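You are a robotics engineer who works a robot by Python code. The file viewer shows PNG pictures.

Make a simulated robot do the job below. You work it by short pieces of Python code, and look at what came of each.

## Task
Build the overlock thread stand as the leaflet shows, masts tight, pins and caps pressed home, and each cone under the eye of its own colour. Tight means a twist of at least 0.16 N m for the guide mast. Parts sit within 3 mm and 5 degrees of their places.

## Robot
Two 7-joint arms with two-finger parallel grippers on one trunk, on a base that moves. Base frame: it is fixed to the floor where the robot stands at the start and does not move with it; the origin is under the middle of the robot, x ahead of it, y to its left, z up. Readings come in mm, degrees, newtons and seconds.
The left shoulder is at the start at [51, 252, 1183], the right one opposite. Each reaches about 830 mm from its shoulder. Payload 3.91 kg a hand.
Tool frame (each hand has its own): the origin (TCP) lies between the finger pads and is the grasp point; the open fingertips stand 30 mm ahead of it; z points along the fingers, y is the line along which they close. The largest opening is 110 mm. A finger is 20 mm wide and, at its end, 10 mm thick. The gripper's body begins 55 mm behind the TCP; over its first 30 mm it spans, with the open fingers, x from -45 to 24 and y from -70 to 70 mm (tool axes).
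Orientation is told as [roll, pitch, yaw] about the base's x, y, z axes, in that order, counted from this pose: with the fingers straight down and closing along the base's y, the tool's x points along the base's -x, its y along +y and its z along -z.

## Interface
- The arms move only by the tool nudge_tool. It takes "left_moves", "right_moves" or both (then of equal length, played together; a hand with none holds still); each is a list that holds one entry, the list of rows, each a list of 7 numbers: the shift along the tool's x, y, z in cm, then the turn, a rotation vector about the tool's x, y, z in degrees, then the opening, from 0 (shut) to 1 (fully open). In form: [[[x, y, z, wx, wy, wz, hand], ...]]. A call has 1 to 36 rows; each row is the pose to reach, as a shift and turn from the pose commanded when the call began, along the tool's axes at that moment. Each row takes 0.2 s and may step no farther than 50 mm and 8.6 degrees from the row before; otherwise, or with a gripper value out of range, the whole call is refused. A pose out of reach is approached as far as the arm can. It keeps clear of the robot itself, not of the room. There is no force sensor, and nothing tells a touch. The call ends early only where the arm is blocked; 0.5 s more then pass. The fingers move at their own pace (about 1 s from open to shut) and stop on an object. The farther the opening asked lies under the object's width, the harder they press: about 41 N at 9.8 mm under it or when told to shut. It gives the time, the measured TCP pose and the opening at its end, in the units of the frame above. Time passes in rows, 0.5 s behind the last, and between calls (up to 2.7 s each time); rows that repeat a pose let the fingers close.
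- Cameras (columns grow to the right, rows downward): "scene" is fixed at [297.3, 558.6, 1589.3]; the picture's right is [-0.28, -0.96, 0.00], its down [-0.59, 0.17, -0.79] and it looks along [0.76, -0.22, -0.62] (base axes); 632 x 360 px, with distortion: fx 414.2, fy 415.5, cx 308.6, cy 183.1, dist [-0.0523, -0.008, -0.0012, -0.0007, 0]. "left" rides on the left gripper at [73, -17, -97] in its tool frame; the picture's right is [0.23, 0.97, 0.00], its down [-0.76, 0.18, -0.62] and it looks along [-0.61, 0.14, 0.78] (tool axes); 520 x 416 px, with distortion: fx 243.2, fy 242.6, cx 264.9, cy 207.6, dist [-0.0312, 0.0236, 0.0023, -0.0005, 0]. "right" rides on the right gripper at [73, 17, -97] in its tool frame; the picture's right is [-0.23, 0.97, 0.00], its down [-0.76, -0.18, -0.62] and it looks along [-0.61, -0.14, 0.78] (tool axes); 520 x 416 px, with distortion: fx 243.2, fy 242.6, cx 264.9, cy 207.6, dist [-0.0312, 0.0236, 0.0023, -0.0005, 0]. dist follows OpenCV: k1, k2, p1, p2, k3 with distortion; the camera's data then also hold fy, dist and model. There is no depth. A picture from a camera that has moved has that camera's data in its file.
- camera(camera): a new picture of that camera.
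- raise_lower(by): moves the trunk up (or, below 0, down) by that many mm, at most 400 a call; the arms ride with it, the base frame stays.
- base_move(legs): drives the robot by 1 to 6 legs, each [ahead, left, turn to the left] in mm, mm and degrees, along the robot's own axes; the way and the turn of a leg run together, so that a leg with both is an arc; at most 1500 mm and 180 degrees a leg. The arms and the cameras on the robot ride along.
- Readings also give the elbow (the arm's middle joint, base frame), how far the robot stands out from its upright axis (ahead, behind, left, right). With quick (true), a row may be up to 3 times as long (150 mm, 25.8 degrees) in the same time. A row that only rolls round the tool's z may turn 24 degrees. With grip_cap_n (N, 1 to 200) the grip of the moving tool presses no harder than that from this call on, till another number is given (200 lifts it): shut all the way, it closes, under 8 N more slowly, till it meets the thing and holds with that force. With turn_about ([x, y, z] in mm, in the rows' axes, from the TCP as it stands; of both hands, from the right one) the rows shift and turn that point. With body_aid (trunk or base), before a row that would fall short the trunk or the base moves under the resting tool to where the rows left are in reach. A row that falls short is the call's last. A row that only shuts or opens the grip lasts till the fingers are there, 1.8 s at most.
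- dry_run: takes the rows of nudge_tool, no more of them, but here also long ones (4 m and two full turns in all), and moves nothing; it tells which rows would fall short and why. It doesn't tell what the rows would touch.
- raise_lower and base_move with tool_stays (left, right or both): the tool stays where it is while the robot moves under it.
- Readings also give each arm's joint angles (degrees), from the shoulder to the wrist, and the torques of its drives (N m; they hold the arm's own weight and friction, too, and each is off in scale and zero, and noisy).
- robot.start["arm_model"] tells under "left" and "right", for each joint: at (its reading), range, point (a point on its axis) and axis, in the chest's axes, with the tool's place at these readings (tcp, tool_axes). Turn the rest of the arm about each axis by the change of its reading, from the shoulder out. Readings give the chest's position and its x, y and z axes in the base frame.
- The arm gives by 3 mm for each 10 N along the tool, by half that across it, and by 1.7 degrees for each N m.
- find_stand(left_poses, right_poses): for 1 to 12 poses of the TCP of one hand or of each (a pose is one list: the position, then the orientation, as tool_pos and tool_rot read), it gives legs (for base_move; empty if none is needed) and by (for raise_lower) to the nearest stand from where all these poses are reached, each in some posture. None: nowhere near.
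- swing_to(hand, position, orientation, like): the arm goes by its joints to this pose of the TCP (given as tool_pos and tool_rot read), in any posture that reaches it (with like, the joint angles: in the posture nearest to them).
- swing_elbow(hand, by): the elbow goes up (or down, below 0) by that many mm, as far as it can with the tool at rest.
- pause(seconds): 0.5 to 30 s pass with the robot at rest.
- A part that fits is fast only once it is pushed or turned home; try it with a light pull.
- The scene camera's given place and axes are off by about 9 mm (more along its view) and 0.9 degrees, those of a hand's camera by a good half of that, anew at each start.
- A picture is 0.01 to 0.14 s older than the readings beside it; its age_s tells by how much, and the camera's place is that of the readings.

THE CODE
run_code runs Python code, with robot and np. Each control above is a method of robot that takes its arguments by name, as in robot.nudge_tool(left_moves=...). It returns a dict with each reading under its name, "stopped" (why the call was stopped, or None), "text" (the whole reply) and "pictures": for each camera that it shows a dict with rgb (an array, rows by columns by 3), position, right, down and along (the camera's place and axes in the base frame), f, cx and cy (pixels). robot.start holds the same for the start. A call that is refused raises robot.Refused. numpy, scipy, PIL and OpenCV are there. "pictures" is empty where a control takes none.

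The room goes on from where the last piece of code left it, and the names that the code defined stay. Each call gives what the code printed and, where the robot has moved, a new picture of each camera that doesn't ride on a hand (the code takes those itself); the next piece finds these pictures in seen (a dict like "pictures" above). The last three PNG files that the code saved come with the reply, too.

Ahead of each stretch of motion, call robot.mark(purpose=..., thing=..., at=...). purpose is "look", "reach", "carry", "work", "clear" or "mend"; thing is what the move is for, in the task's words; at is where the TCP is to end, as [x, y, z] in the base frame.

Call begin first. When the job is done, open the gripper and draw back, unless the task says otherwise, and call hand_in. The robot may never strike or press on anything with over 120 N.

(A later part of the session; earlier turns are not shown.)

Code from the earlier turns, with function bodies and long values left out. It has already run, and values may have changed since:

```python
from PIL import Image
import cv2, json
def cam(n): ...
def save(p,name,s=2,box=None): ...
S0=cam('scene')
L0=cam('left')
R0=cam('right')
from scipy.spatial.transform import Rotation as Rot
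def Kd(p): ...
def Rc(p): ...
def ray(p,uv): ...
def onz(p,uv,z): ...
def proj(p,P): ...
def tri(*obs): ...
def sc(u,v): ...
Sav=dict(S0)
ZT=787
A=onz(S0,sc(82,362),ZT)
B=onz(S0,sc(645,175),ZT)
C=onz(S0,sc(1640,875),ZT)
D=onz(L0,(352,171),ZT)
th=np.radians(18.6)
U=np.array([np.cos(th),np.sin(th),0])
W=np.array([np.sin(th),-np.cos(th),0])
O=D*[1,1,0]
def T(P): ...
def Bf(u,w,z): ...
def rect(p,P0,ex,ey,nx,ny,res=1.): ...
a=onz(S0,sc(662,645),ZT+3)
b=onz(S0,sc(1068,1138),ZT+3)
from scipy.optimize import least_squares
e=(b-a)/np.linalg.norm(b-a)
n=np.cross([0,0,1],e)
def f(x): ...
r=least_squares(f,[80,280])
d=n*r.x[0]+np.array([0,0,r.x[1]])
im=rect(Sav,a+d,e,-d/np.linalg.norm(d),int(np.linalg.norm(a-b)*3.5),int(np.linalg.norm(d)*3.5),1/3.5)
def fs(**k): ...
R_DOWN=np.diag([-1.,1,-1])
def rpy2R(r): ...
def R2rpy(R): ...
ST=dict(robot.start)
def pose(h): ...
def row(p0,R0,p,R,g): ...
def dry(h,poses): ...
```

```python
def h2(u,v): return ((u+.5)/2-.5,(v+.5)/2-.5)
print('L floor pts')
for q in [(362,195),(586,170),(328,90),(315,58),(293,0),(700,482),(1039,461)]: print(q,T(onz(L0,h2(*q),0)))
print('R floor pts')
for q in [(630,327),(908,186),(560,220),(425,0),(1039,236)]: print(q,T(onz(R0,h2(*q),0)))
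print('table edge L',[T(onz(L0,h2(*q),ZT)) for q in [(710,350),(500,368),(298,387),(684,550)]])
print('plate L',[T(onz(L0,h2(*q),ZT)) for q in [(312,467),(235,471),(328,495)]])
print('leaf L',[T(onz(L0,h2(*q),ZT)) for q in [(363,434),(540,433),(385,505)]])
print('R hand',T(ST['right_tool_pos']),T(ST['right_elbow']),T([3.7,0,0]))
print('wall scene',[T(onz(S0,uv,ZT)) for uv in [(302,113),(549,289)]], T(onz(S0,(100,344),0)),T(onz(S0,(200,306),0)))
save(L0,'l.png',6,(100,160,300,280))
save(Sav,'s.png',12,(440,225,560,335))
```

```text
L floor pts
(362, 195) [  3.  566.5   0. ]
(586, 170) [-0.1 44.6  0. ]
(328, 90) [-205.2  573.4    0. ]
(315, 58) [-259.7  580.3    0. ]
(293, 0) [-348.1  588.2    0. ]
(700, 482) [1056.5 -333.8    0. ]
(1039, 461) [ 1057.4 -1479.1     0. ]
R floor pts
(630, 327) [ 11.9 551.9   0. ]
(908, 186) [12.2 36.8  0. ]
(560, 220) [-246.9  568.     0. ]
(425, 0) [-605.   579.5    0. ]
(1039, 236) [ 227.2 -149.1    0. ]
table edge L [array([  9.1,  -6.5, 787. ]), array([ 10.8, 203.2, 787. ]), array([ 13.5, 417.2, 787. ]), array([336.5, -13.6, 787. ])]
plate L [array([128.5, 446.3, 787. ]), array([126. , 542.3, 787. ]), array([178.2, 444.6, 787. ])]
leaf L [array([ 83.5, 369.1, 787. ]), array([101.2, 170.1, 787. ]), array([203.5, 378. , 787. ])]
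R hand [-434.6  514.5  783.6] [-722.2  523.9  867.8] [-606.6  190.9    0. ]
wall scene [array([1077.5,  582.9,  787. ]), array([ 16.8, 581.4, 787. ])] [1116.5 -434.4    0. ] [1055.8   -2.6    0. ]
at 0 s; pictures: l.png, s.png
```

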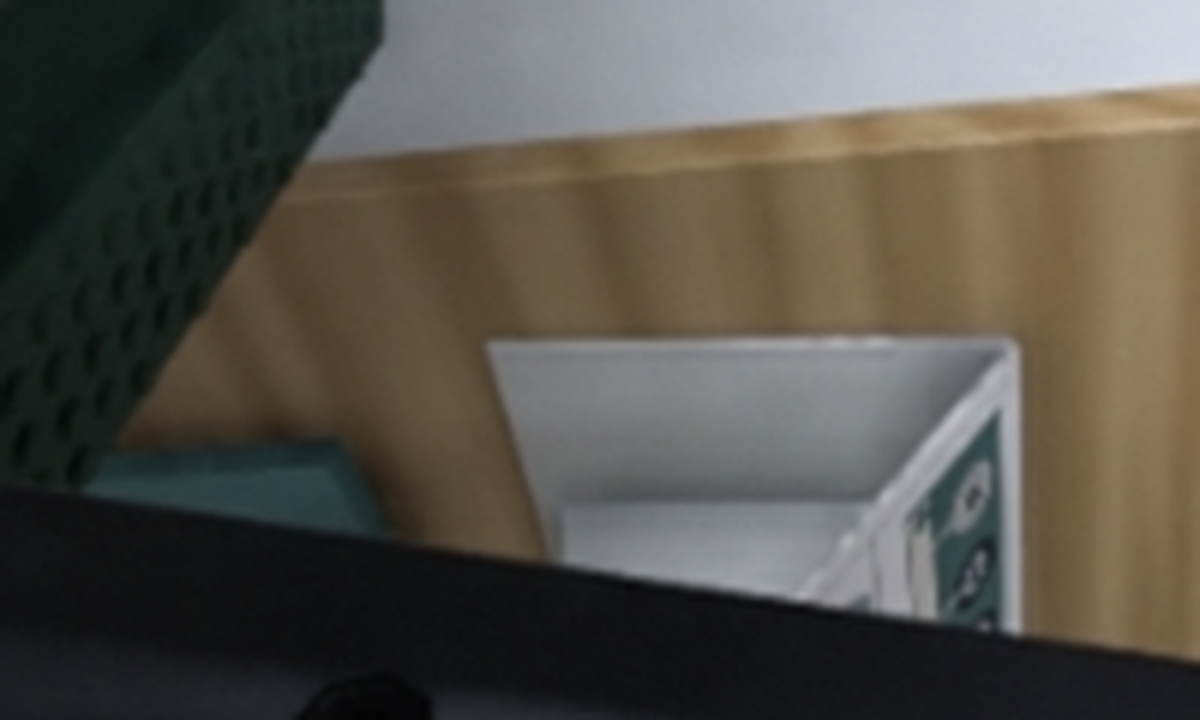

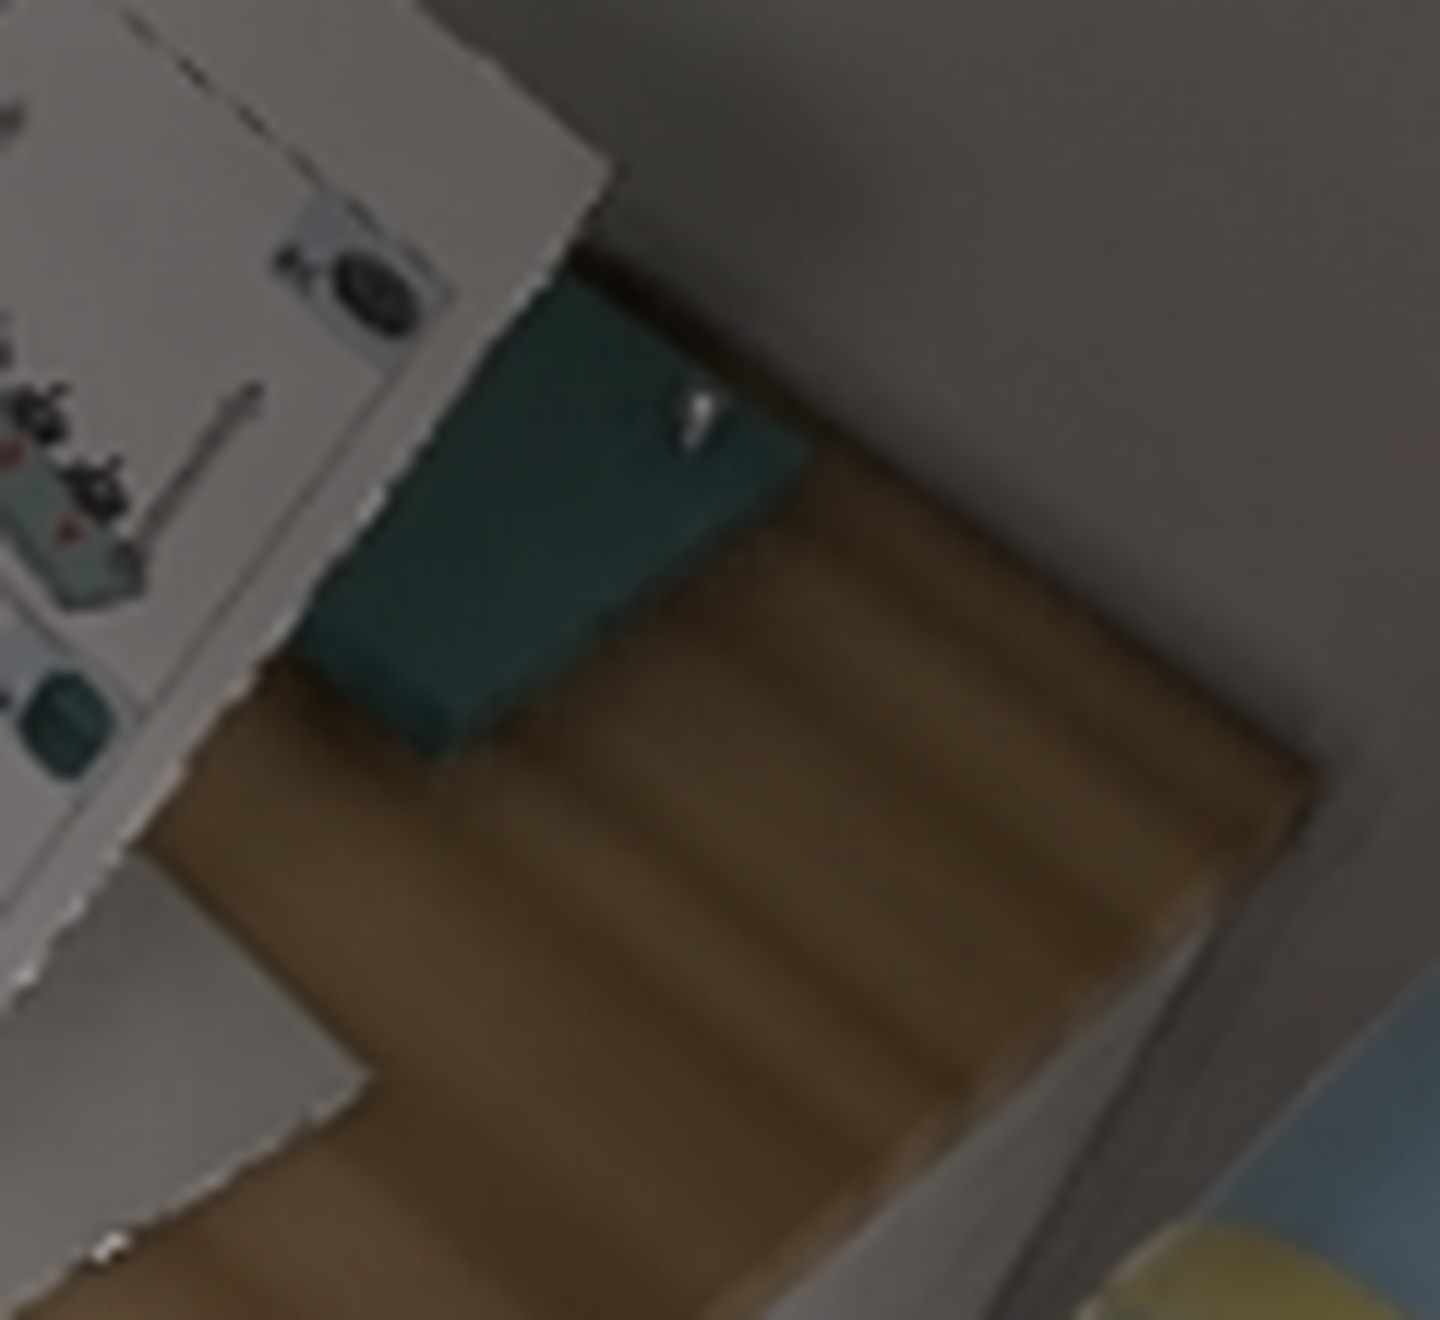

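```python
import pickle,time
LOG=[]
CMD={h:pose(h) for h in ('left','right')}
GR={'left':1.,'right':1.}
def upd(r):
    for k,v in r.items():
        if k not in('pictures',): ST[k]=v
    LOG.append({k:v for k,v in r.items() if k!='pictures'})
def show(h=None):
    for hh in ([h] if h else ['left','right']):
        p,R=pose(hh); cp,cR=CMD[hh]
        print(hh,'T',T(p),'rpy',np.array(ST[hh+'_tool_rot']),'w',ST[hh+'_width'],'err(T)',T(p)-T(cp),'rot',Rot.from_matrix(R@cR.T).as_rotvec(degrees=True),'elb',T(ST[hh+'_elbow']),'q',np.array(ST[hh+'_joint angles']))
    if ST.get('stopped'): print('STOPPED',ST['stopped'])
def sync(h=None):
    for hh in ([h] if h else ['left','right']): CMD[hh]=pose(hh)
def rob():
    x,y,hd=ST['robot x, y, heading']; print('robot',T([x,y,0])[:2],'heading',hd,'chest',T(ST['chest position']),'pitch',round(np.degrees(np.arcsin(ST['chest axes'][2][0])),1) ,'out',ST['stands out'],'travel',ST['trunk travel left (down, up)'],'t',ST['time'])
def legs_for(targets):
    x,y,hd=ST['robot x, y, heading']; L=[]
    for u,w,h2_ in targets:
        P=Bf(u,w,0); d=P[:2]-[x,y]; dt=np.radians(h2_-hd); a=-np.radians(hd)-dt/2
        k=1 if abs(dt)<1e-6 else (dt/2)/np.sin(dt/2)
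        L.append([float(k*(np.cos(a)*d[0]-np.sin(a)*d[1])),float(k*(np.sin(a)*d[0]+np.cos(a)*d[1])),float(h2_-hd)])
        x,y,hd=P[0],P[1],h2_
    return L
def drive(*targets,**k):
    L=legs_for(targets); print('legs',np.array(L))
    r=robot.base_move(legs=L,**k); upd(r); sync(); rob(); show(); return r
def mark(purpose,thing,at): robot.mark(purpose=purpose,thing=thing,at=[round(float(x),1) for x in at])
robot.mark(purpose='reach',thing='base of the thread stand',at=[float(x) for x in Bf(140,541,840)])
r=drive((-470,30,18.6))
print(r['text'])
L1=cam('left');R1=cam('right')
def save180(p,name,s=2,box=None):
    im=Image.fromarray(np.asarray(p['rgb'],dtype=np.uint8))
    if box: im=im.crop(box)
    im.resize((int(im.width*s),int(im.height*s)),Image.LANCZOS).save(name)
save(L1,'l.png',2);save(R1,'r.png',2)
```

```text
legs [[109.4 181.7  18.5]]
robot [-469.9   30.2] heading 18.5 chest [-441.1   30.6 1190.4] pitch 20.7 out [441.0, 280.0, 524.0, 420.0] travel [-442.0, 73.0] t 2.3
left T [ -75.2 -141.4 1106. ] rpy [ 0.   0.  18.5] w 110.0 err(T) [0. 0. 0.] rot [0. 0. 0.] elb [-155.  -422.6 1194.3] q [ 111.8   41.7  -68.6  120.1  101.  -108.4   80.2]
right T [-202.8  282.7  782.4] rpy [ 0.1  0.  18.6] w 109.9 err(T) [0. 0. 0.] rot [0. 0. 0.] elb [-472.8  385.9  867.8] q [   7.1   18.8  -10.1  134.6   16.9 -115.2   22.4]
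time: 2.3
left_tool_pos: [401.3, 484.4, 1106.0]
left_tool_rot: [0.0, 0.0, 18.5]
left_width: 110.0
left_joint angles: [111.8, 41.7, -68.6, 120.1, 101.0, -108.4, 80.2]
left_joint torques: [16.64, 0.21, 6.99, -0.85, 0.06, -0.18, 0.14]
left_elbow: [236.0, 725.5, 1194.3]
right_tool_pos: [415.7, 41.8, 782.4]
right_tool_rot: [0.1, 0.0, 18.6]
right_width: 109.9
right_joint angles: [7.1, 18.8, -10.1, 134.6, 16.9, -115.2, 22.4]
right_joint torques: [2.99, 2.54, 1.07, 6.76, 0.07, 0.11, -0.11]
right_elbow: [192.7, -142.2, 867.8]
trunk travel left (down, up): [-442.0, 73.0]
robot x, y, heading: [82.0, 195.9, 18.5]
stands out: [441.0, 280.0, 524.0, 420.0]
chest position: [109.4, 204.7, 1190.4]
chest axes: [[0.8797, 0.2959, -0.3723], [-0.3185, 0.9479, 0.0008], [0.3531, 0.1178, 0.9281]]
at 2 s; pictures: scene, l.png, r.png
```

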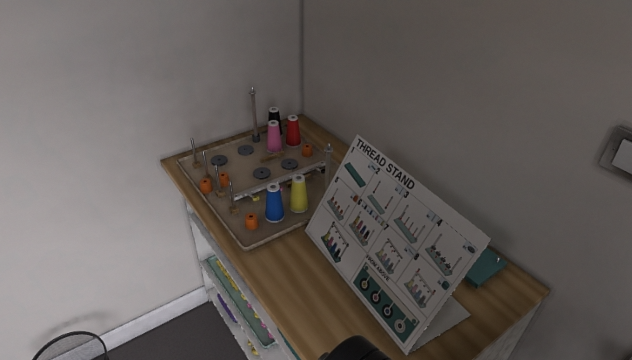

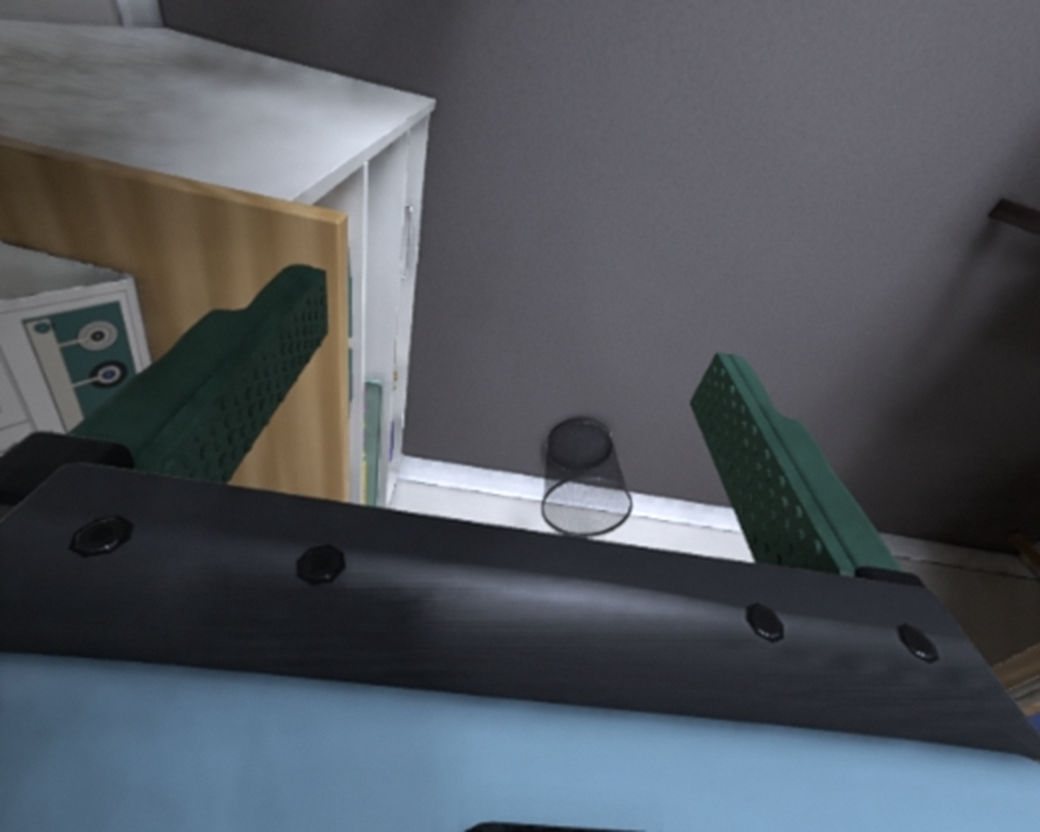

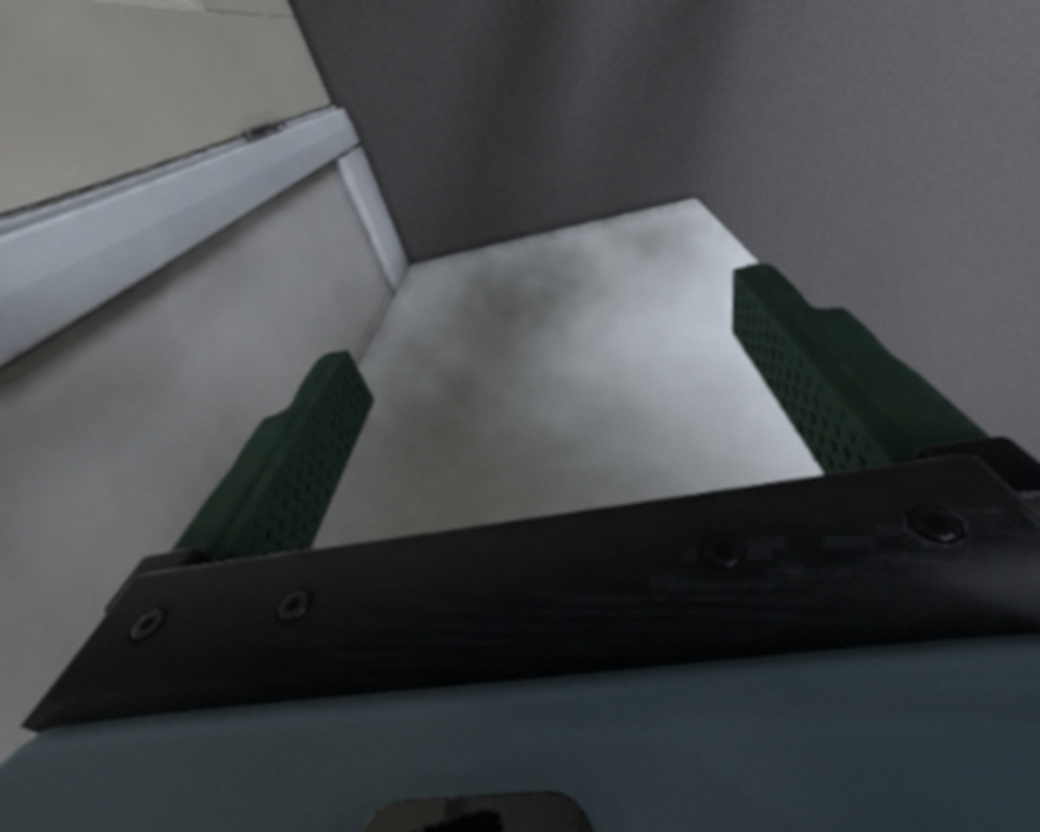

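```python
from scipy.spatial.transform import Slerp
from scipy.ndimage import gaussian_filter1d
TH=18.6
def Rt(yaw,tilt=0,roll=0):
    # yaw 0: hand faces +w (into the table); + turns left (toward +u). tilt: fingers lean forward
    return rpy2R([roll,-tilt,TH-90+yaw])
def plan(h,wps,v=42,w=7.8,blend=.7,hold=0,ease=True):
    p0,R0=CMD[h]; P=[p0];Q=[Rot.from_matrix(R0)];G=[GR[h]];S=[0.]
    for wp in wps:
        p=np.array(wp[0],float) if wp[0] is not None else P[-1]
        q=Rot.from_matrix(wp[1]) if wp[1] is not None else Q[-1]
        g=wp[2] if len(wp)>2 and wp[2] is not None else G[-1]
        vv=wp[3] if len(wp)>3 else v
        S.append(S[-1]+max(np.linalg.norm(p-P[-1])/vv,np.degrees((q*Q[-1].inv()).magnitude())/w,.05))
        P.append(p);Q.append(q);G.append(g)
    n=max(int(S[-1]*20),4)+1; s=np.linspace(0,S[-1],n); P=np.array(P)
    Pf=np.stack([np.interp(s,S,P[:,i]) for i in range(3)],1); Gf=np.interp(s,S,G)
    Qf=Slerp(S,Rot.concatenate(Q))(s).as_quat()
    for i in range(1,n):
        if Qf[i]@Qf[i-1]<0: Qf[i]*=-1
    def sm(X):
        if blend<=0 or len(wps)<2: return X
        Y=np.concatenate([2*X[0]-X[:0:-1],X,2*X[-1]-X[-2::-1]]); return gaussian_filter1d(Y,min(blend*20,n/4.1),axis=0)[n-1:2*n-1]
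    Pf=sm(Pf);Qf=sm(Qf)
    if ease and S[-1]>1.5:
        N=int(np.ceil(S[-1]+1)); wt=np.ones(N);wt[0]=wt[-1]=.5
    else:
        N=max(int(np.ceil(S[-1])),1); wt=np.ones(N)
    ss=np.cumsum(wt)/wt.sum()*S[-1]; out=[]
    for x in ss:
        out.append((np.array([np.interp(x,s,Pf[:,i]) for i in range(3)]),Rot.from_quat([np.interp(x,s,Qf[:,i]) for i in range(4)]).as_matrix(),float(np.interp(x,s,Gf))))
    out[-1]=(P[-1],Q[-1].as_matrix(),G[-1])
    return out+[out[-1]]*hold
def rows_of(h,seq,base=None):
    p0,R0=base or CMD[h]; return [[float(x) for x in row(p0,R0,p,R,min(max(g,0),1))] for p,R,g in seq]
def check(h,seq):
    k=max(1,int(np.ceil(len(seq)/35))); sub=seq[::-1][::k][::-1]
    return robot.dry_run(**{h+'_moves':[rows_of(h,sub)]})['text']
def play(seqs,**kw):
    n=max(len(s) for s in seqs.values())
    seqs={h:s+[s[-1]]*(n-len(s)) for h,s in seqs.items()}
    for i in range(0,n,36):
        r=robot.nudge_tool(**{h+'_moves':[rows_of(h,s[i:i+36])] for h,s in seqs.items()},**kw); upd(r)
        for h,s in seqs.items():
            p,R,g=s[i:i+36][-1]; CMD[h]=(p,R); GR[h]=g
        if r['stopped']:
            print('STOPPED',r['stopped']); print(r['text'][:600]); sync(); raise RuntimeError('stopped')
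    return r
def go(h,wps,force=False,quiet=False,kw={},**k):
    seq=plan(h,wps,**k); c=check(h,seq)
    if 'every row' not in c:
        print(c)
        if not force: raise RuntimeError('not in reach')
    r=play({h:seq},**kw)
    if not quiet: print(len(seq),'rows'); show(h)
    return r
PICS={}
def snap(h,name,n=3):
    ps=[cam(h) for i in range(n)]; p=dict(ps[-1]); p['rgb']=np.mean([q['rgb'].astype(np.float32) for q in ps],0)
    if h!='scene': p['tcp']=pose(h); p['cmd']=CMD[h]; p['width']=ST[h+'_width']; p['q']=ST[h+'_joint angles']
    p['h']=h; PICS[name]=p; return p
print('bin',T(onz(L1,h2(580,443),0)),T(onz(L1,h2(548,443),0)),T(tri((L1,h2(587,506)),(S0,(66,362)))[0]),'leg',T(onz(L1,h2(995,210),0)),'cab',T(onz(L1,h2(434,101),0)),T(onz(L1,h2(403,456),0)))
print('corner',tri((L1,h2(347,222)),(L0,h2(711,351))),T(tri((L1,h2(347,222)),(L0,h2(711,351)))[0]))
print('leaf',T(tri((L1,h2(134,276)),(L0,h2(540,433)))[0]))
seq=plan('right',[(Bf(-150,330,900),Rt(60,5),.8),(Bf(20,505,900),Rt(0,20),.5)])
print(len(seq),check('right',seq+plan('right',[(Bf(140,541,830),Rt(0,20),.5)])[-1:]))
```

```text
bin [ 862.4 -528.5    0. ] [ 886.2 -425.     0. ] [ 913.2 -534.6  236.1] leg [  -77.5 -1277.3     0. ] cab [ 4.1 47.   0. ] [1053.8   39.7    0. ]
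corner (array([520.1, 380.1, 795.4]), [0.9, 0.9]) [  4.1  -4.7 795.4]
leaf [ 85.1 169.1 806.3]
13 every row is in reach
at 2 s; pictures: scene
```

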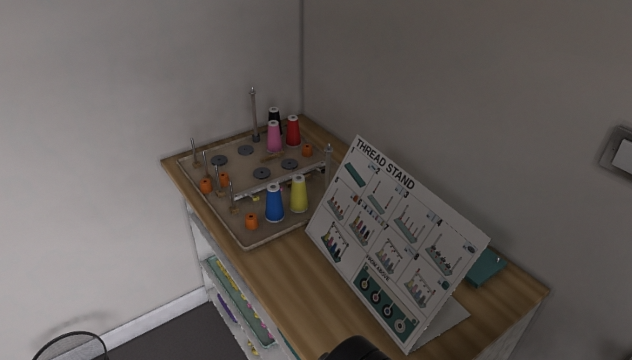

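```python
mark('reach','base of the thread stand (its near stud)',Bf(140,541,830))
go('right',[(Bf(-150,330,905),Rt(60,5),.8),(Bf(20,500,910),Rt(0,20),.5)])
p=snap('right','r2'); save(p,'r.png',3)
```

```text
STOPPED stopped in row 6 (right hand): the arm was blocked; the commanded pose is now the measured one
time: 3.9
left_tool_pos: [400.9, 485.6, 1104.8]
left_tool_rot: [0.0, 0.0, 18.5]
left_width: 110.0
left_joint angles: [111.8, 41.6, -68.6, 120.1, 101.0, -108.4, 80.2]
left_joint torques: [16.24, 0.46, 7.29, -1.01, 0.09, -0.12, 0.12]
left_elbow: [235.9, 724.5, 1192.5]
right_tool_pos: [478.2, 17.0, 888.7]
right_tool_rot: [-0.6, -4.9, -9.0]
right_width: 82.1
right_joint angles: [29.5, 48.0, -18.1, 139.5, 50.0, -115.4, 76.3]
right_joint torques: [6.9, 6.7, 3.83, 3.89, -0.19, 0.01, -0.11]
right_elbow: [340.9, -237.7, 957.6]
right joints allow a turn about the tool's z of: [90.0, -260.0]
trunk travel
Traceback (most recent call last):
  File "code8", line 3, in <module>
    go('right',[(Bf(-150,330,905),Rt(60,5),.8),(Bf(20,500,910),Rt(0,20),.5)])
    ~~^^^^^^^^^^^^^^^^^^^^^^^^^^^^^^^^^^^^^^^^^^^^^^^^^^^^^^^^^^^^^^^^^^^^^^^
  File "code7", line 55, in go
    r=play({h:seq},**kw)
  File "code7", line 48, in play
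    print('STOPPED',r['stopped']); print(r['text'][:600]); sync(); raise RuntimeError('stopped')
                                                                   ^^^^^^^^^^^^^^^^^^^^^^^^^^^^^
RuntimeError: stopped
at 4 s; pictures: scene
```

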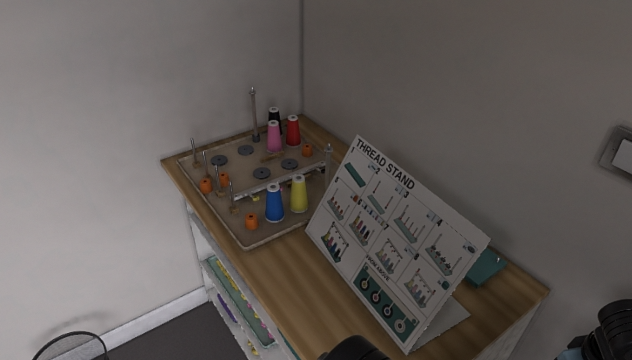

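```python
print(ST['text']); show(); GR['right']=ST['right_width']/110
p=snap('right','r2'); save(p,'r.png',2)
```

```text
time: 3.9
left_tool_pos: [400.9, 485.6, 1104.8]
left_tool_rot: [0.0, 0.0, 18.5]
left_width: 110.0
left_joint angles: [111.8, 41.6, -68.6, 120.1, 101.0, -108.4, 80.2]
left_joint torques: [16.24, 0.46, 7.29, -1.01, 0.09, -0.12, 0.12]
left_elbow: [235.9, 724.5, 1192.5]
right_tool_pos: [478.2, 17.0, 888.7]
right_tool_rot: [-0.6, -4.9, -9.0]
right_width: 82.1
right_joint angles: [29.5, 48.0, -18.1, 139.5, 50.0, -115.4, 76.3]
right_joint torques: [6.9, 6.7, 3.83, 3.89, -0.19, 0.01, -0.11]
right_elbow: [340.9, -237.7, 957.6]
right joints allow a turn about the tool's z of: [90.0, -260.0]
trunk travel left (down, up): [-441.0, 73.0]
robot x, y, heading: [82.2, 196.4, 18.5]
stands out: [441.0, 280.0, 525.0, 571.0]
chest position: [111.2, 207.2, 1189.3]
chest axes: [[0.8793, 0.2956, -0.3735], [-0.3187, 0.9478, -0.0001], [0.3539, 0.1192, 0.9276]]
stopped in row 6 (right hand): the arm was blocked; the commanded pose is now the measured one
left T [ -75.2 -142.7 1104.8] rpy [ 0.   0.  18.5] w 110.0 err(T) [0. 0. 0.] rot [0. 0. 0.] elb [-155.4 -421.7 1192.5] q [ 111.8   41.6  -68.6  120.1  101.  -108.4   80.2]
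right T [-151.4  326.1  888.7] rpy [-0.6 -4.9 -9. ] w 82.1 err(T) [0. 0. 0.] rot [0. 0. 0.] elb [-362.8  523.7  957.6] q [  29.5   48.   -18.1  139.5   50.  -115.4   76.3]
STOPPED stopped in row 6 (right hand): the arm was blocked; the commanded pose is now the measured one
at 4 s; pictures: r.png
```

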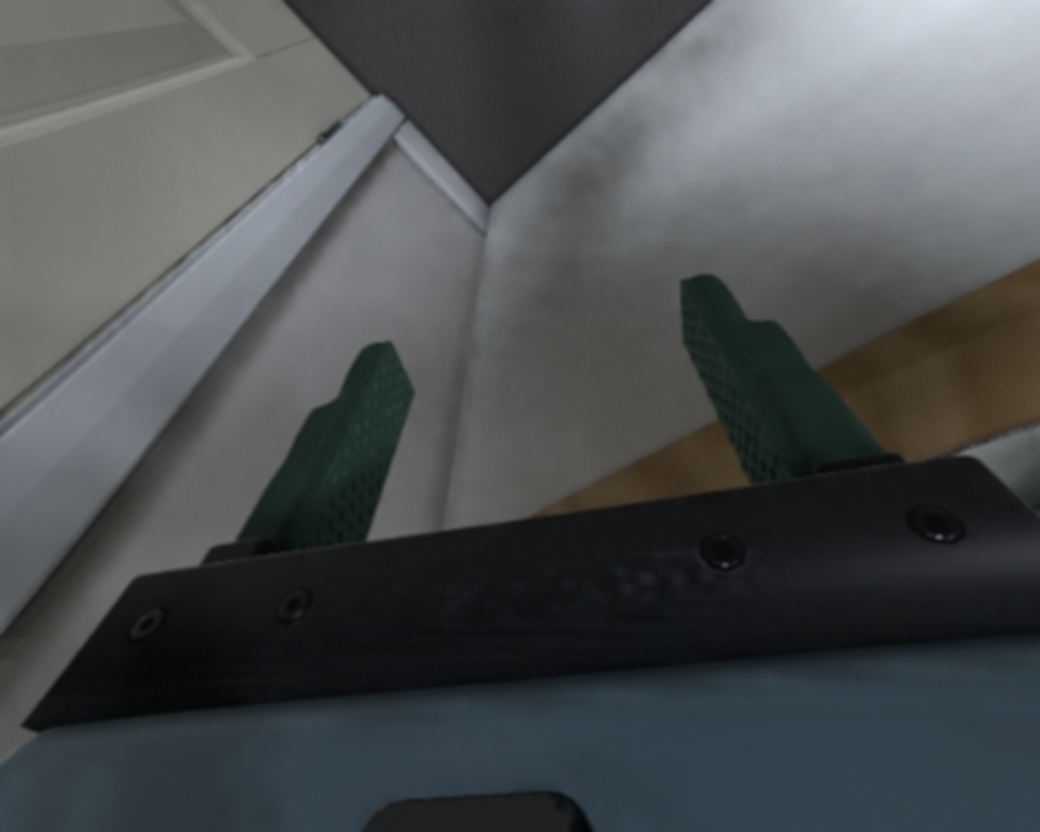

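```python
AM=robot.start['arm_model']
def chest(st=None):
    st=st or ST
    M=np.array(st['chest axes'],float).T; Uu,_,Vt=np.linalg.svd(M); return np.array(st['chest position'],float),Uu@Vt
def fk(h,q,ch=None):
    m=AM[h]; R=np.eye(3); t=np.zeros(3); pts=[]
    for i in range(7):
        a=np.array(m['axis'][i]);a=a/np.linalg.norm(a);c=np.array(m['point'][i])
        pts.append(R@c+t)
        Ri=Rot.from_rotvec(a*np.radians(q[i]-m['at'][i])).as_matrix()
        t=t+R@(c-Ri@c); R=R@Ri
    cp,cR=ch or chest()
    return cR@(R@np.array(m['tcp'])+t)+cp, cR@R@np.array(m['tool_axes']).T, np.array(pts)@cR.T+cp
for h in('left','right'):
    p,R,pts=fk(h,ST[h+'_joint angles']); print(p,ST[h+'_tool_pos'],R2rpy(R),pts[3],ST[h+'_elbow'])
def chest_at(u,w,hd,dz=0):
    Rz=Rot.from_euler('z',hd,degrees=True).as_matrix()
    return Bf(u,w,1190.5+dz)+Rz@np.array([28.7,0,0]), Rz@Rot.from_euler('y',21.88,degrees=True).as_matrix()
def ik(h,p,R,q0,ch=None):
    lo,hi=np.array(AM[h]['range']).T; q0=np.clip(np.array(q0,float),lo+.01,hi-.01)
    def f(q):
        pp,RR,_=fk(h,q,ch); return np.r_[pp-p,5*Rot.from_matrix(RR@R.T).as_rotvec(degrees=True),.02*(q-q0)]
    r=least_squares(f,q0,bounds=(lo,hi)); return r.x,np.linalg.norm(r.fun[:6])
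def sim(h,seq,q0=None,ch=None,every=1,pr=True):
    q=np.array(q0 if q0 is not None else ST[h+'_joint angles'],float); out=[]
    for i,(p,R,*_) in enumerate(seq):
        q,e=ik(h,p,R,q,ch); pts=fk(h,q,ch)[2]; out.append((q,e,pts))
        if pr and (i%every==0 or i==len(seq)-1): print(i,T(p),'e %.1f'%e,'elb',T(pts[3]),'wr',T(pts[5]),q)
    return out
mark('mend','right elbow away from the door',Bf(-81,216,889))
drive((-400,-80,18.6))
seq=plan('right',[(Bf(20,500,910),Rt(0,20),.5),(Bf(140,541,830),Rt(0,20),.5)])
_=sim('right',seq,every=3); print(check('right',seq))
```

```text
[ 401.5  485.8 1104.5] [400.9, 485.6, 1104.8] [ 0.   0.  18.5] [ 238.2  726.8 1192.1] [235.9, 724.5, 1192.5]
[478.9  17.5 887.7] [478.2, 17.0, 888.7] [-0.6 -4.9 -9. ] [ 341.4 -235.7  958.1] [340.9, -237.7, 957.6]
legs [[ 69.4 109.8   0.1]]
robot [-401.8  -82.1] heading 18.7 chest [-369.4  -82.  1189.3] pitch 20.7 out [442.0, 280.0, 525.0, 570.0] travel [-441.0, 73.0] t 5.9
left T [  -6.5 -255.6 1104.5] rpy [ 0.   0.  18.6] w 110.0 err(T) [0. 0. 0.] rot [0. 0. 0.] elb [ -85.6 -534.  1191. ] q [ 111.8   41.6  -68.6  120.1  101.  -108.4   80.2]
right T [-80.4 213.9 888.6] rpy [-0.6 -4.9 -8.9] w 82.1 err(T) [0. 0. 0.] rot [0. 0. 0.] elb [-293.6  413.   956. ] q [  29.5   48.   -18.1  139.6   49.9 -115.4   76.3]
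0 [-74.4 231.  889.9] e 0.0 elb [-295.1  417.   963.8] wr [ -88.9  218.2 1079. ] [  28.7   49.3  -15.6  138.2   50.2 -115.    77.4]
3 [-38.4 333.7 897.6] e 0.0 elb [-311.8  439.7  988.6] wr [ -54.   299.2 1083.8] [  24.4   54.4   -2.8  127.4   48.3 -112.2   82.6]
6 [ -2.3 436.3 905.2] e 0.0 elb [-300.3  447.8 1003.2] wr [ -10.6  381.6 1087.1] [  28.2   56.5    1.4  111.2   42.8 -110.4   87.8]
9 [ 57.9 512.4 884.6] e 0.0 elb [-245.   432.9 1004.8] wr [  57.8  447.5 1063.2] [  44.3   52.9   -7.5   86.4   33.1 -104.    86.6]
12 [140. 541. 830.] e 0.0 elb [-154.7  384.5 1016.6] wr [ 140.   476.  1008.6] [ 65.3  41.8 -18.6  51.   23.4 -87.9  76.4]
every row is in reach
at 6 s; pictures: scene
```

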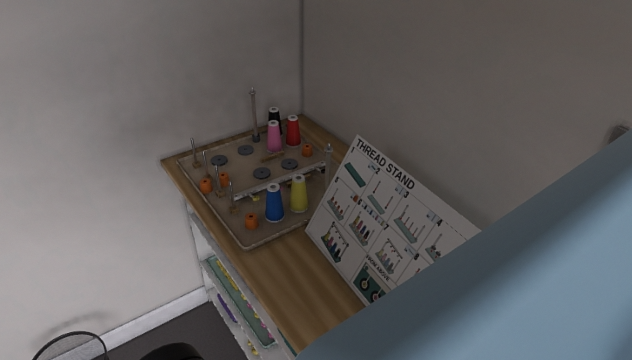

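```python
mark('reach','base of the thread stand (its near stud)',Bf(140,541,830))
go('right',[(Bf(20,495,915),Rt(0,20),.5)])
p=snap('right','r3'); save(p,'r.png',3); print(ST['stands out'])
```

```text
10 rows
right T [ 20.9 495.1 914.3] rpy [  0.1 -19.8 -71.4] w 54.9 err(T) [ 0.9  0.1 -0.7] rot [ 0.2 -0.   0. ] elb [-285.4  479.6 1061.2] q [  38.    67.7  -12.4   99.2   49.8 -101.7  100.1]
[476.0, 280.0, 525.0, 628.0]
at 9 s; pictures: scene, r.png
```

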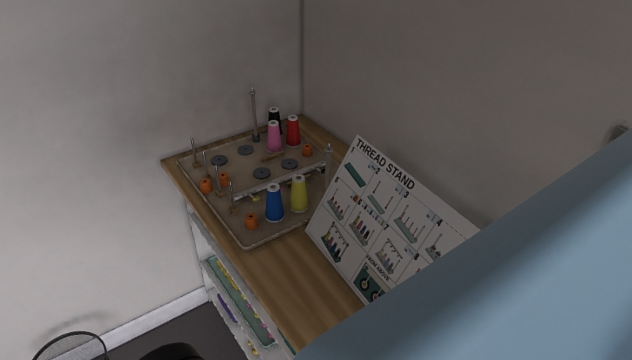

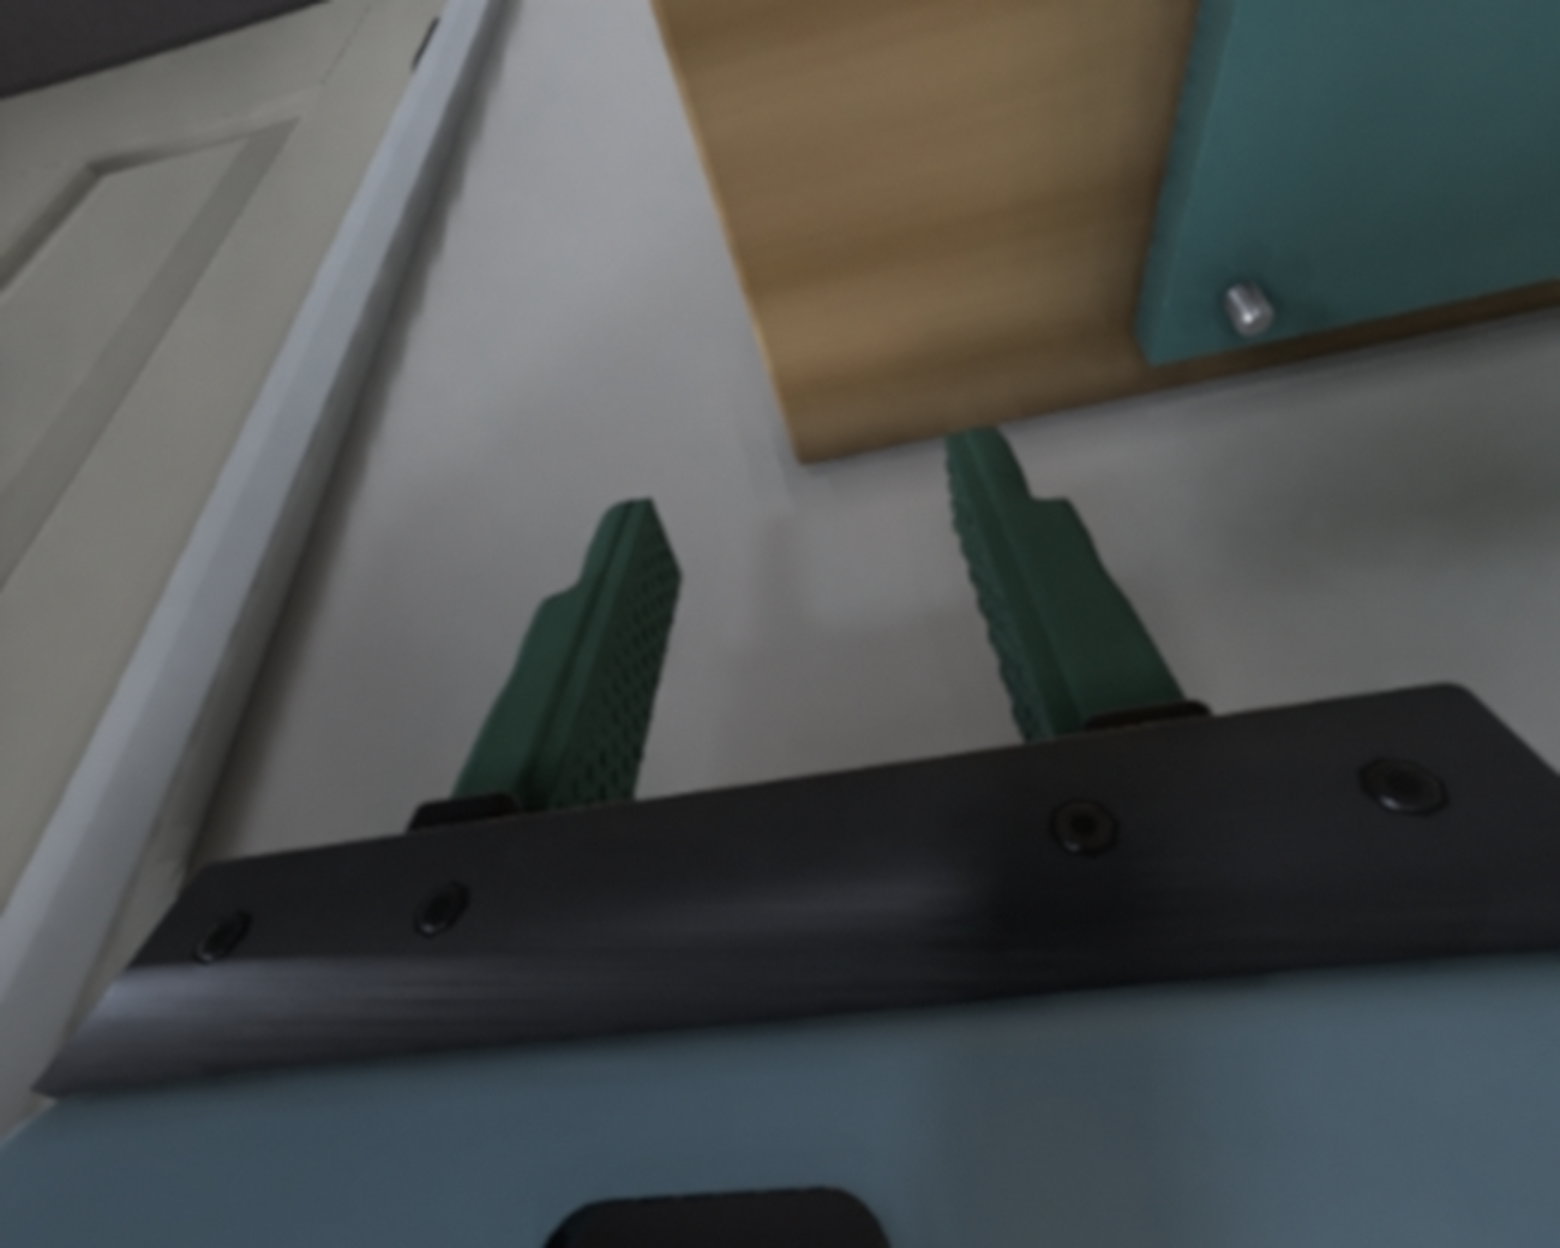

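```python
def h3(u,v): return ((u+.5)/3-.5,(v+.5)/3-.5)
r3=PICS['r3']
def s12(u,v): return (440+(u+.5)/12-.5,225+(v+.5)/12-.5)
for nm,a,b in [('studtop',(1254,317),(704,395)),('corner',(1152,363),(815,455)),('table',(801,462),(1315,770))]:
    X,e=tri((r3,h3(*a)),(S0,s12(*b))); print(nm,T(X),e,[T(onz(r3,h3(*a),z)) for z in (795,811,821)])
go('right',[(Bf(128,522,885),Rt(0,20),.4)])
p=snap('right','r4'); save(p,'r.png',3); print(ST['stands out'])
```

```text
studtop [139.7 531.9 825. ] [2.7, 2.7] [array([161.5, 562.3, 795. ]), array([150.9, 547.9, 811. ]), array([144.2, 538.9, 821. ])]
corner [119.8 547.1 816.1] [3.7, 3.7] [array([132.9, 572.1, 795. ]), array([124.7, 556.9, 811. ]), array([119.6, 547.3, 821. ])]
table [ 14.6 573.3 800.3] [3.1, 3.1] [array([ 13.5, 583.1, 795. ]), array([ 15.6, 566.9, 811. ]), array([ 16.9, 556.8, 821. ])]
4 rows
right T [128.  521.1 885.7] rpy [  0.1 -20.2 -71.6] w 44.0 err(T) [-0.  -0.9  0.7] rot [-0.2 -0.2 -0.2] elb [-178.5  414.3 1038.1] q [ 65.1  50.2 -26.4  66.2  34.2 -96.7  84.7]
[585.0, 280.0, 525.0, 626.0]
at 10 s; pictures: scene, r.png
```

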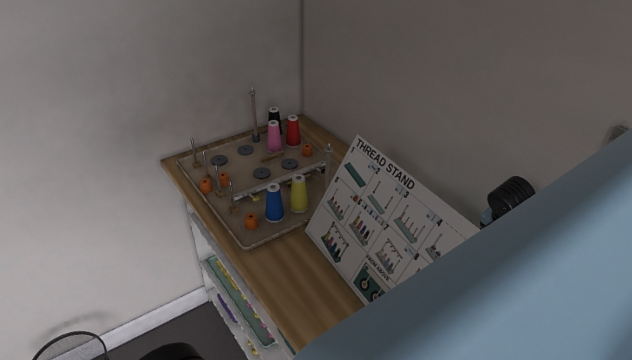

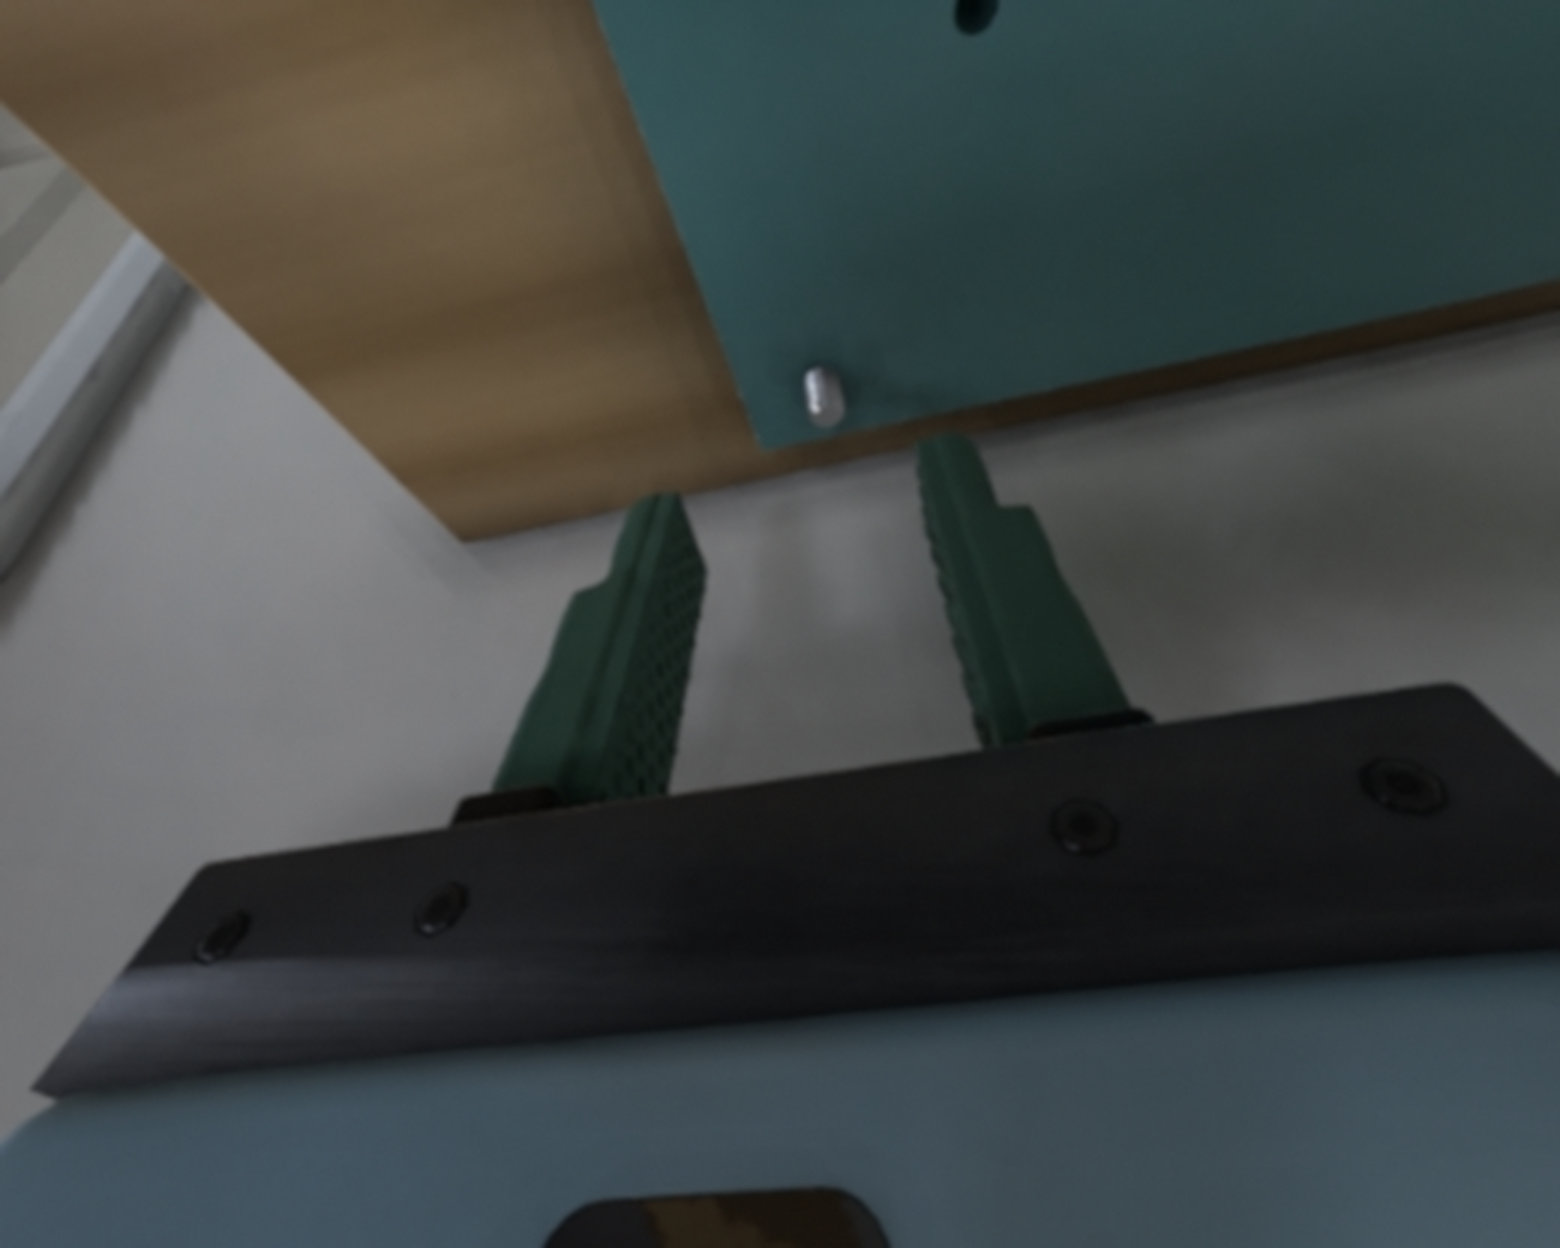

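```python
r4=PICS['r4']
for nm,a,b in [('studtop',(1254,317),(826,409)),('studbase',(1241,298),(821,384)),('corner',(1152,363),(762,450)),('table',(801,462),(464,542))]:
    X,e=tri((r3,h3(*a)),(r4,h3(*b))); print(nm,T(X),e)
def camtool(p):
    tp,tR=p['tcp']; return tR.T@(np.array(p['position'])-tp), tR.T@Rc(p)
np.set_printoptions(precision=4)
print(camtool(r3),camtool(r4))
np.set_printoptions(precision=1)
def toolcam(h,d=None):
    s=1 if h=='right' else -1
    c=np.array([73.,17*s,-97.]); ct,Rr=NOM[h]
    if d is not None: ct=ct+d[:3]; Rr=Rot.from_rotvec(d[3:6],degrees=True).as_matrix()@Rr
    return dict(position=ct,right=Rr[:,0],down=Rr[:,1],along=Rr[:,2],f=243.2,fy=242.6,cx=264.9,cy=207.6,dist=[-0.0312,0.0236,0.0023,-0.0005,0])
pl=snap('left','l2')
NOM={'right':camtool(r4),'left':camtool(pl)}; print(NOM)
obs=[(110,-1,1,h2(346,351)),(110,-1,-1,h2(373,400)),(110,1,1,h2(734,270)),(110,1,-1,h2(734,328)),(82.1,-1,1,h2(388,342)),(82.1,-1,-1,h2(414,392)),(82.1,1,1,h2(681,281)),(82.1,1,-1,h2(683,337)),(54.9,-1,1,h3(651,499)),(54.9,-1,-1,h3(682,573)),(54.9,1,1,h3(946,436)),(44,-1,1,h3(677,493)),(44,-1,-1,h3(707,568)),(44,1,1,h3(918,443))]
for w,sy,sx,uv in obs: print(w,sy,sx,np.array(uv),proj(toolcam('right'),[10*sx,sy*w/2,30])[0],onz(toolcam('right'),uv,30))
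```

```text
studtop [138.  530.4 830.5] [0.0, 0.0]
studbase [137.7 530.  822.9] [0.1, 0.1]
corner [119.7 547.4 820.9] [0.0, 0.0]
table [ 14.1 578.5 799.8] [0.2, 0.2]
(array([ 72.0923,  16.9368, -97.6667]), array([[-0.2284, -0.7607, -0.6075],
       [ 0.9736, -0.1794, -0.1414],
       [-0.0014, -0.6238,  0.7816]])) (array([ 71.8632,  17.5641, -97.3748]), array([[-0.2268, -0.7619, -0.6067],
       [ 0.9739, -0.1772, -0.1416],
       [ 0.0004, -0.623 ,  0.7822]]))
{'right': (array([ 71.9,  17.6, -97.4]), array([[-0.2, -0.8, -0.6],
       [ 1. , -0.2, -0.1],
       [ 0. , -0.6,  0.8]])), 'left': (array([ 72.3, -19.2, -97.4]), array([[ 0.2, -0.8, -0.6],
       [ 1. ,  0.2,  0.1],
       [ 0. , -0.6,  0.8]]))}
110 -1 1 [172.8 175.2] [172. 176.] [ 10.4 -54.3  30. ]
110 -1 -1 [186.2 199.8] [185.8 201.4] [ -8.8 -54.1  30. ]
110 1 1 [366.8 134.8] [357.4 136.8] [10.1 60.  30. ]
110 1 -1 [366.8 163.8] [357.4 168.1] [-8.2 60.4 30. ]
82.1 -1 1 [193.8 170.8] [193.2 171.4] [ 10.3 -40.6  30. ]
82.1 -1 -1 [206.8 195.8] [205.6 197.5] [ -8.9 -39.8  30. ]
82.1 1 1 [340.2 140.2] [331.6 142.1] [10.  45.8 30. ]
82.1 1 -1 [341.2 168.2] [333.7 172.6] [-7.9 45.6 30. ]
54.9 -1 1 [216.7 166. ] [214.6 166.8] [ 10.2 -26.1  30. ]
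54.9 -1 -1 [227.  190.7] [225.5 193.6] [ -8.1 -25.8  30. ]
54.9 1 1 [315. 145.] [307.2 147.2] [10.3 31.9 30. ]
44 -1 1 [225.3 164. ] [223.3 164.9] [ 10.3 -20.7  30. ]
44 -1 -1 [235.3 189. ] [233.7 192. ] [ -8.  -20.3  30. ]
44 1 1 [305.7 147.3] [297.6 149.2] [10.1 26.6 30. ]
at 10 s; pictures: none, as the robot has not moved
```

```python
def nomR(h):
    s=1 if h=='right' else -1
    M=np.array([[-0.2272*s,-0.7617,-0.6066],[0.9738,-0.1777*s,-0.1414*s],[0,-0.6229,0.7823]]); Uu,_,Vt=np.linalg.svd(M); return Uu@Vt
NOM={'right':(np.array([72.5,17.2,-97.3]),nomR('right')),'left':(np.array([72.5,-17.2,-97.3]),nomR('left'))}
def f(x):
    c=toolcam('right',x[:6]); r=[proj(c,[x[7]*sx,sy*(w/2+x[6]),30])[0]-uv for w,sy,sx,uv in obs]
    return np.r_[np.ravel(r)/.5,x[:3]/3,x[3:6]/.3,x[6]/1,(x[7]-10)/1]
r=least_squares(f,[0,0,0,0,0,0,0,10]); np.set_printoptions(precision=2); print(r.x,np.std(r.fun[:28])*.5)
CAL={'right':r.x[:6],'left':np.zeros(6)}
def cal(p,src='avg'):
    h=p['h']; tp,tR=p['tcp']; ct,cR=NOM[h]
    Ra=Rc(p)@cR.T; pa=np.array(p['position'])-Ra@ct
    if src=='cam': tp,tR=pa,Ra
    elif src=='cmd': tp,tR=p['cmd']
    elif src=='avg': tp=(tp+pa)/2; tR=Rot.from_matrix([tR,Ra]).mean().as_matrix()
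    c=toolcam(h,CAL[h]); q=dict(p); q.update(position=tp+tR@c['position'],right=tR@c['right'],down=tR@c['down'],along=tR@c['along']); return q
for nm,a,b in [('studtop',(1254,317),(826,409)),('studbase',(1241,298),(821,384)),('corner',(1152,363),(762,450)),('table',(801,462),(464,542))]:
    X,e=tri((cal(r3),h3(*a)),(cal(r4),h3(*b))); print(nm,T(X),e)
    if nm=='studtop': stud=X
    if nm=='corner': zp=X[2]
print(T(onz(cal(r4),h3(976,10),zp)),T(onz(cal(r4),h3(1559,279),zp)),T(onz(cal(r4),h3(594,0),zp)))
save(r4,'r.png',12,(235,100,315,170))
```

```text
[-2.82 -2.72  2.69  0.05 -0.11  0.06  0.98  9.1 ] 0.3794279108217617
studtop [134.9  533.87 829.02] [0.0, 0.0]
studbase [134.65 533.49 821.41] [0.1, 0.1]
corner [116.6  550.82 819.59] [0.1, 0.1]
table [ 11.25 581.57 798.72] [0.1, 0.1]
[169.93 473.2  819.59] [292.18 552.01 819.59] [116.35 458.69 819.59]
at 10 s; pictures: r.png
```

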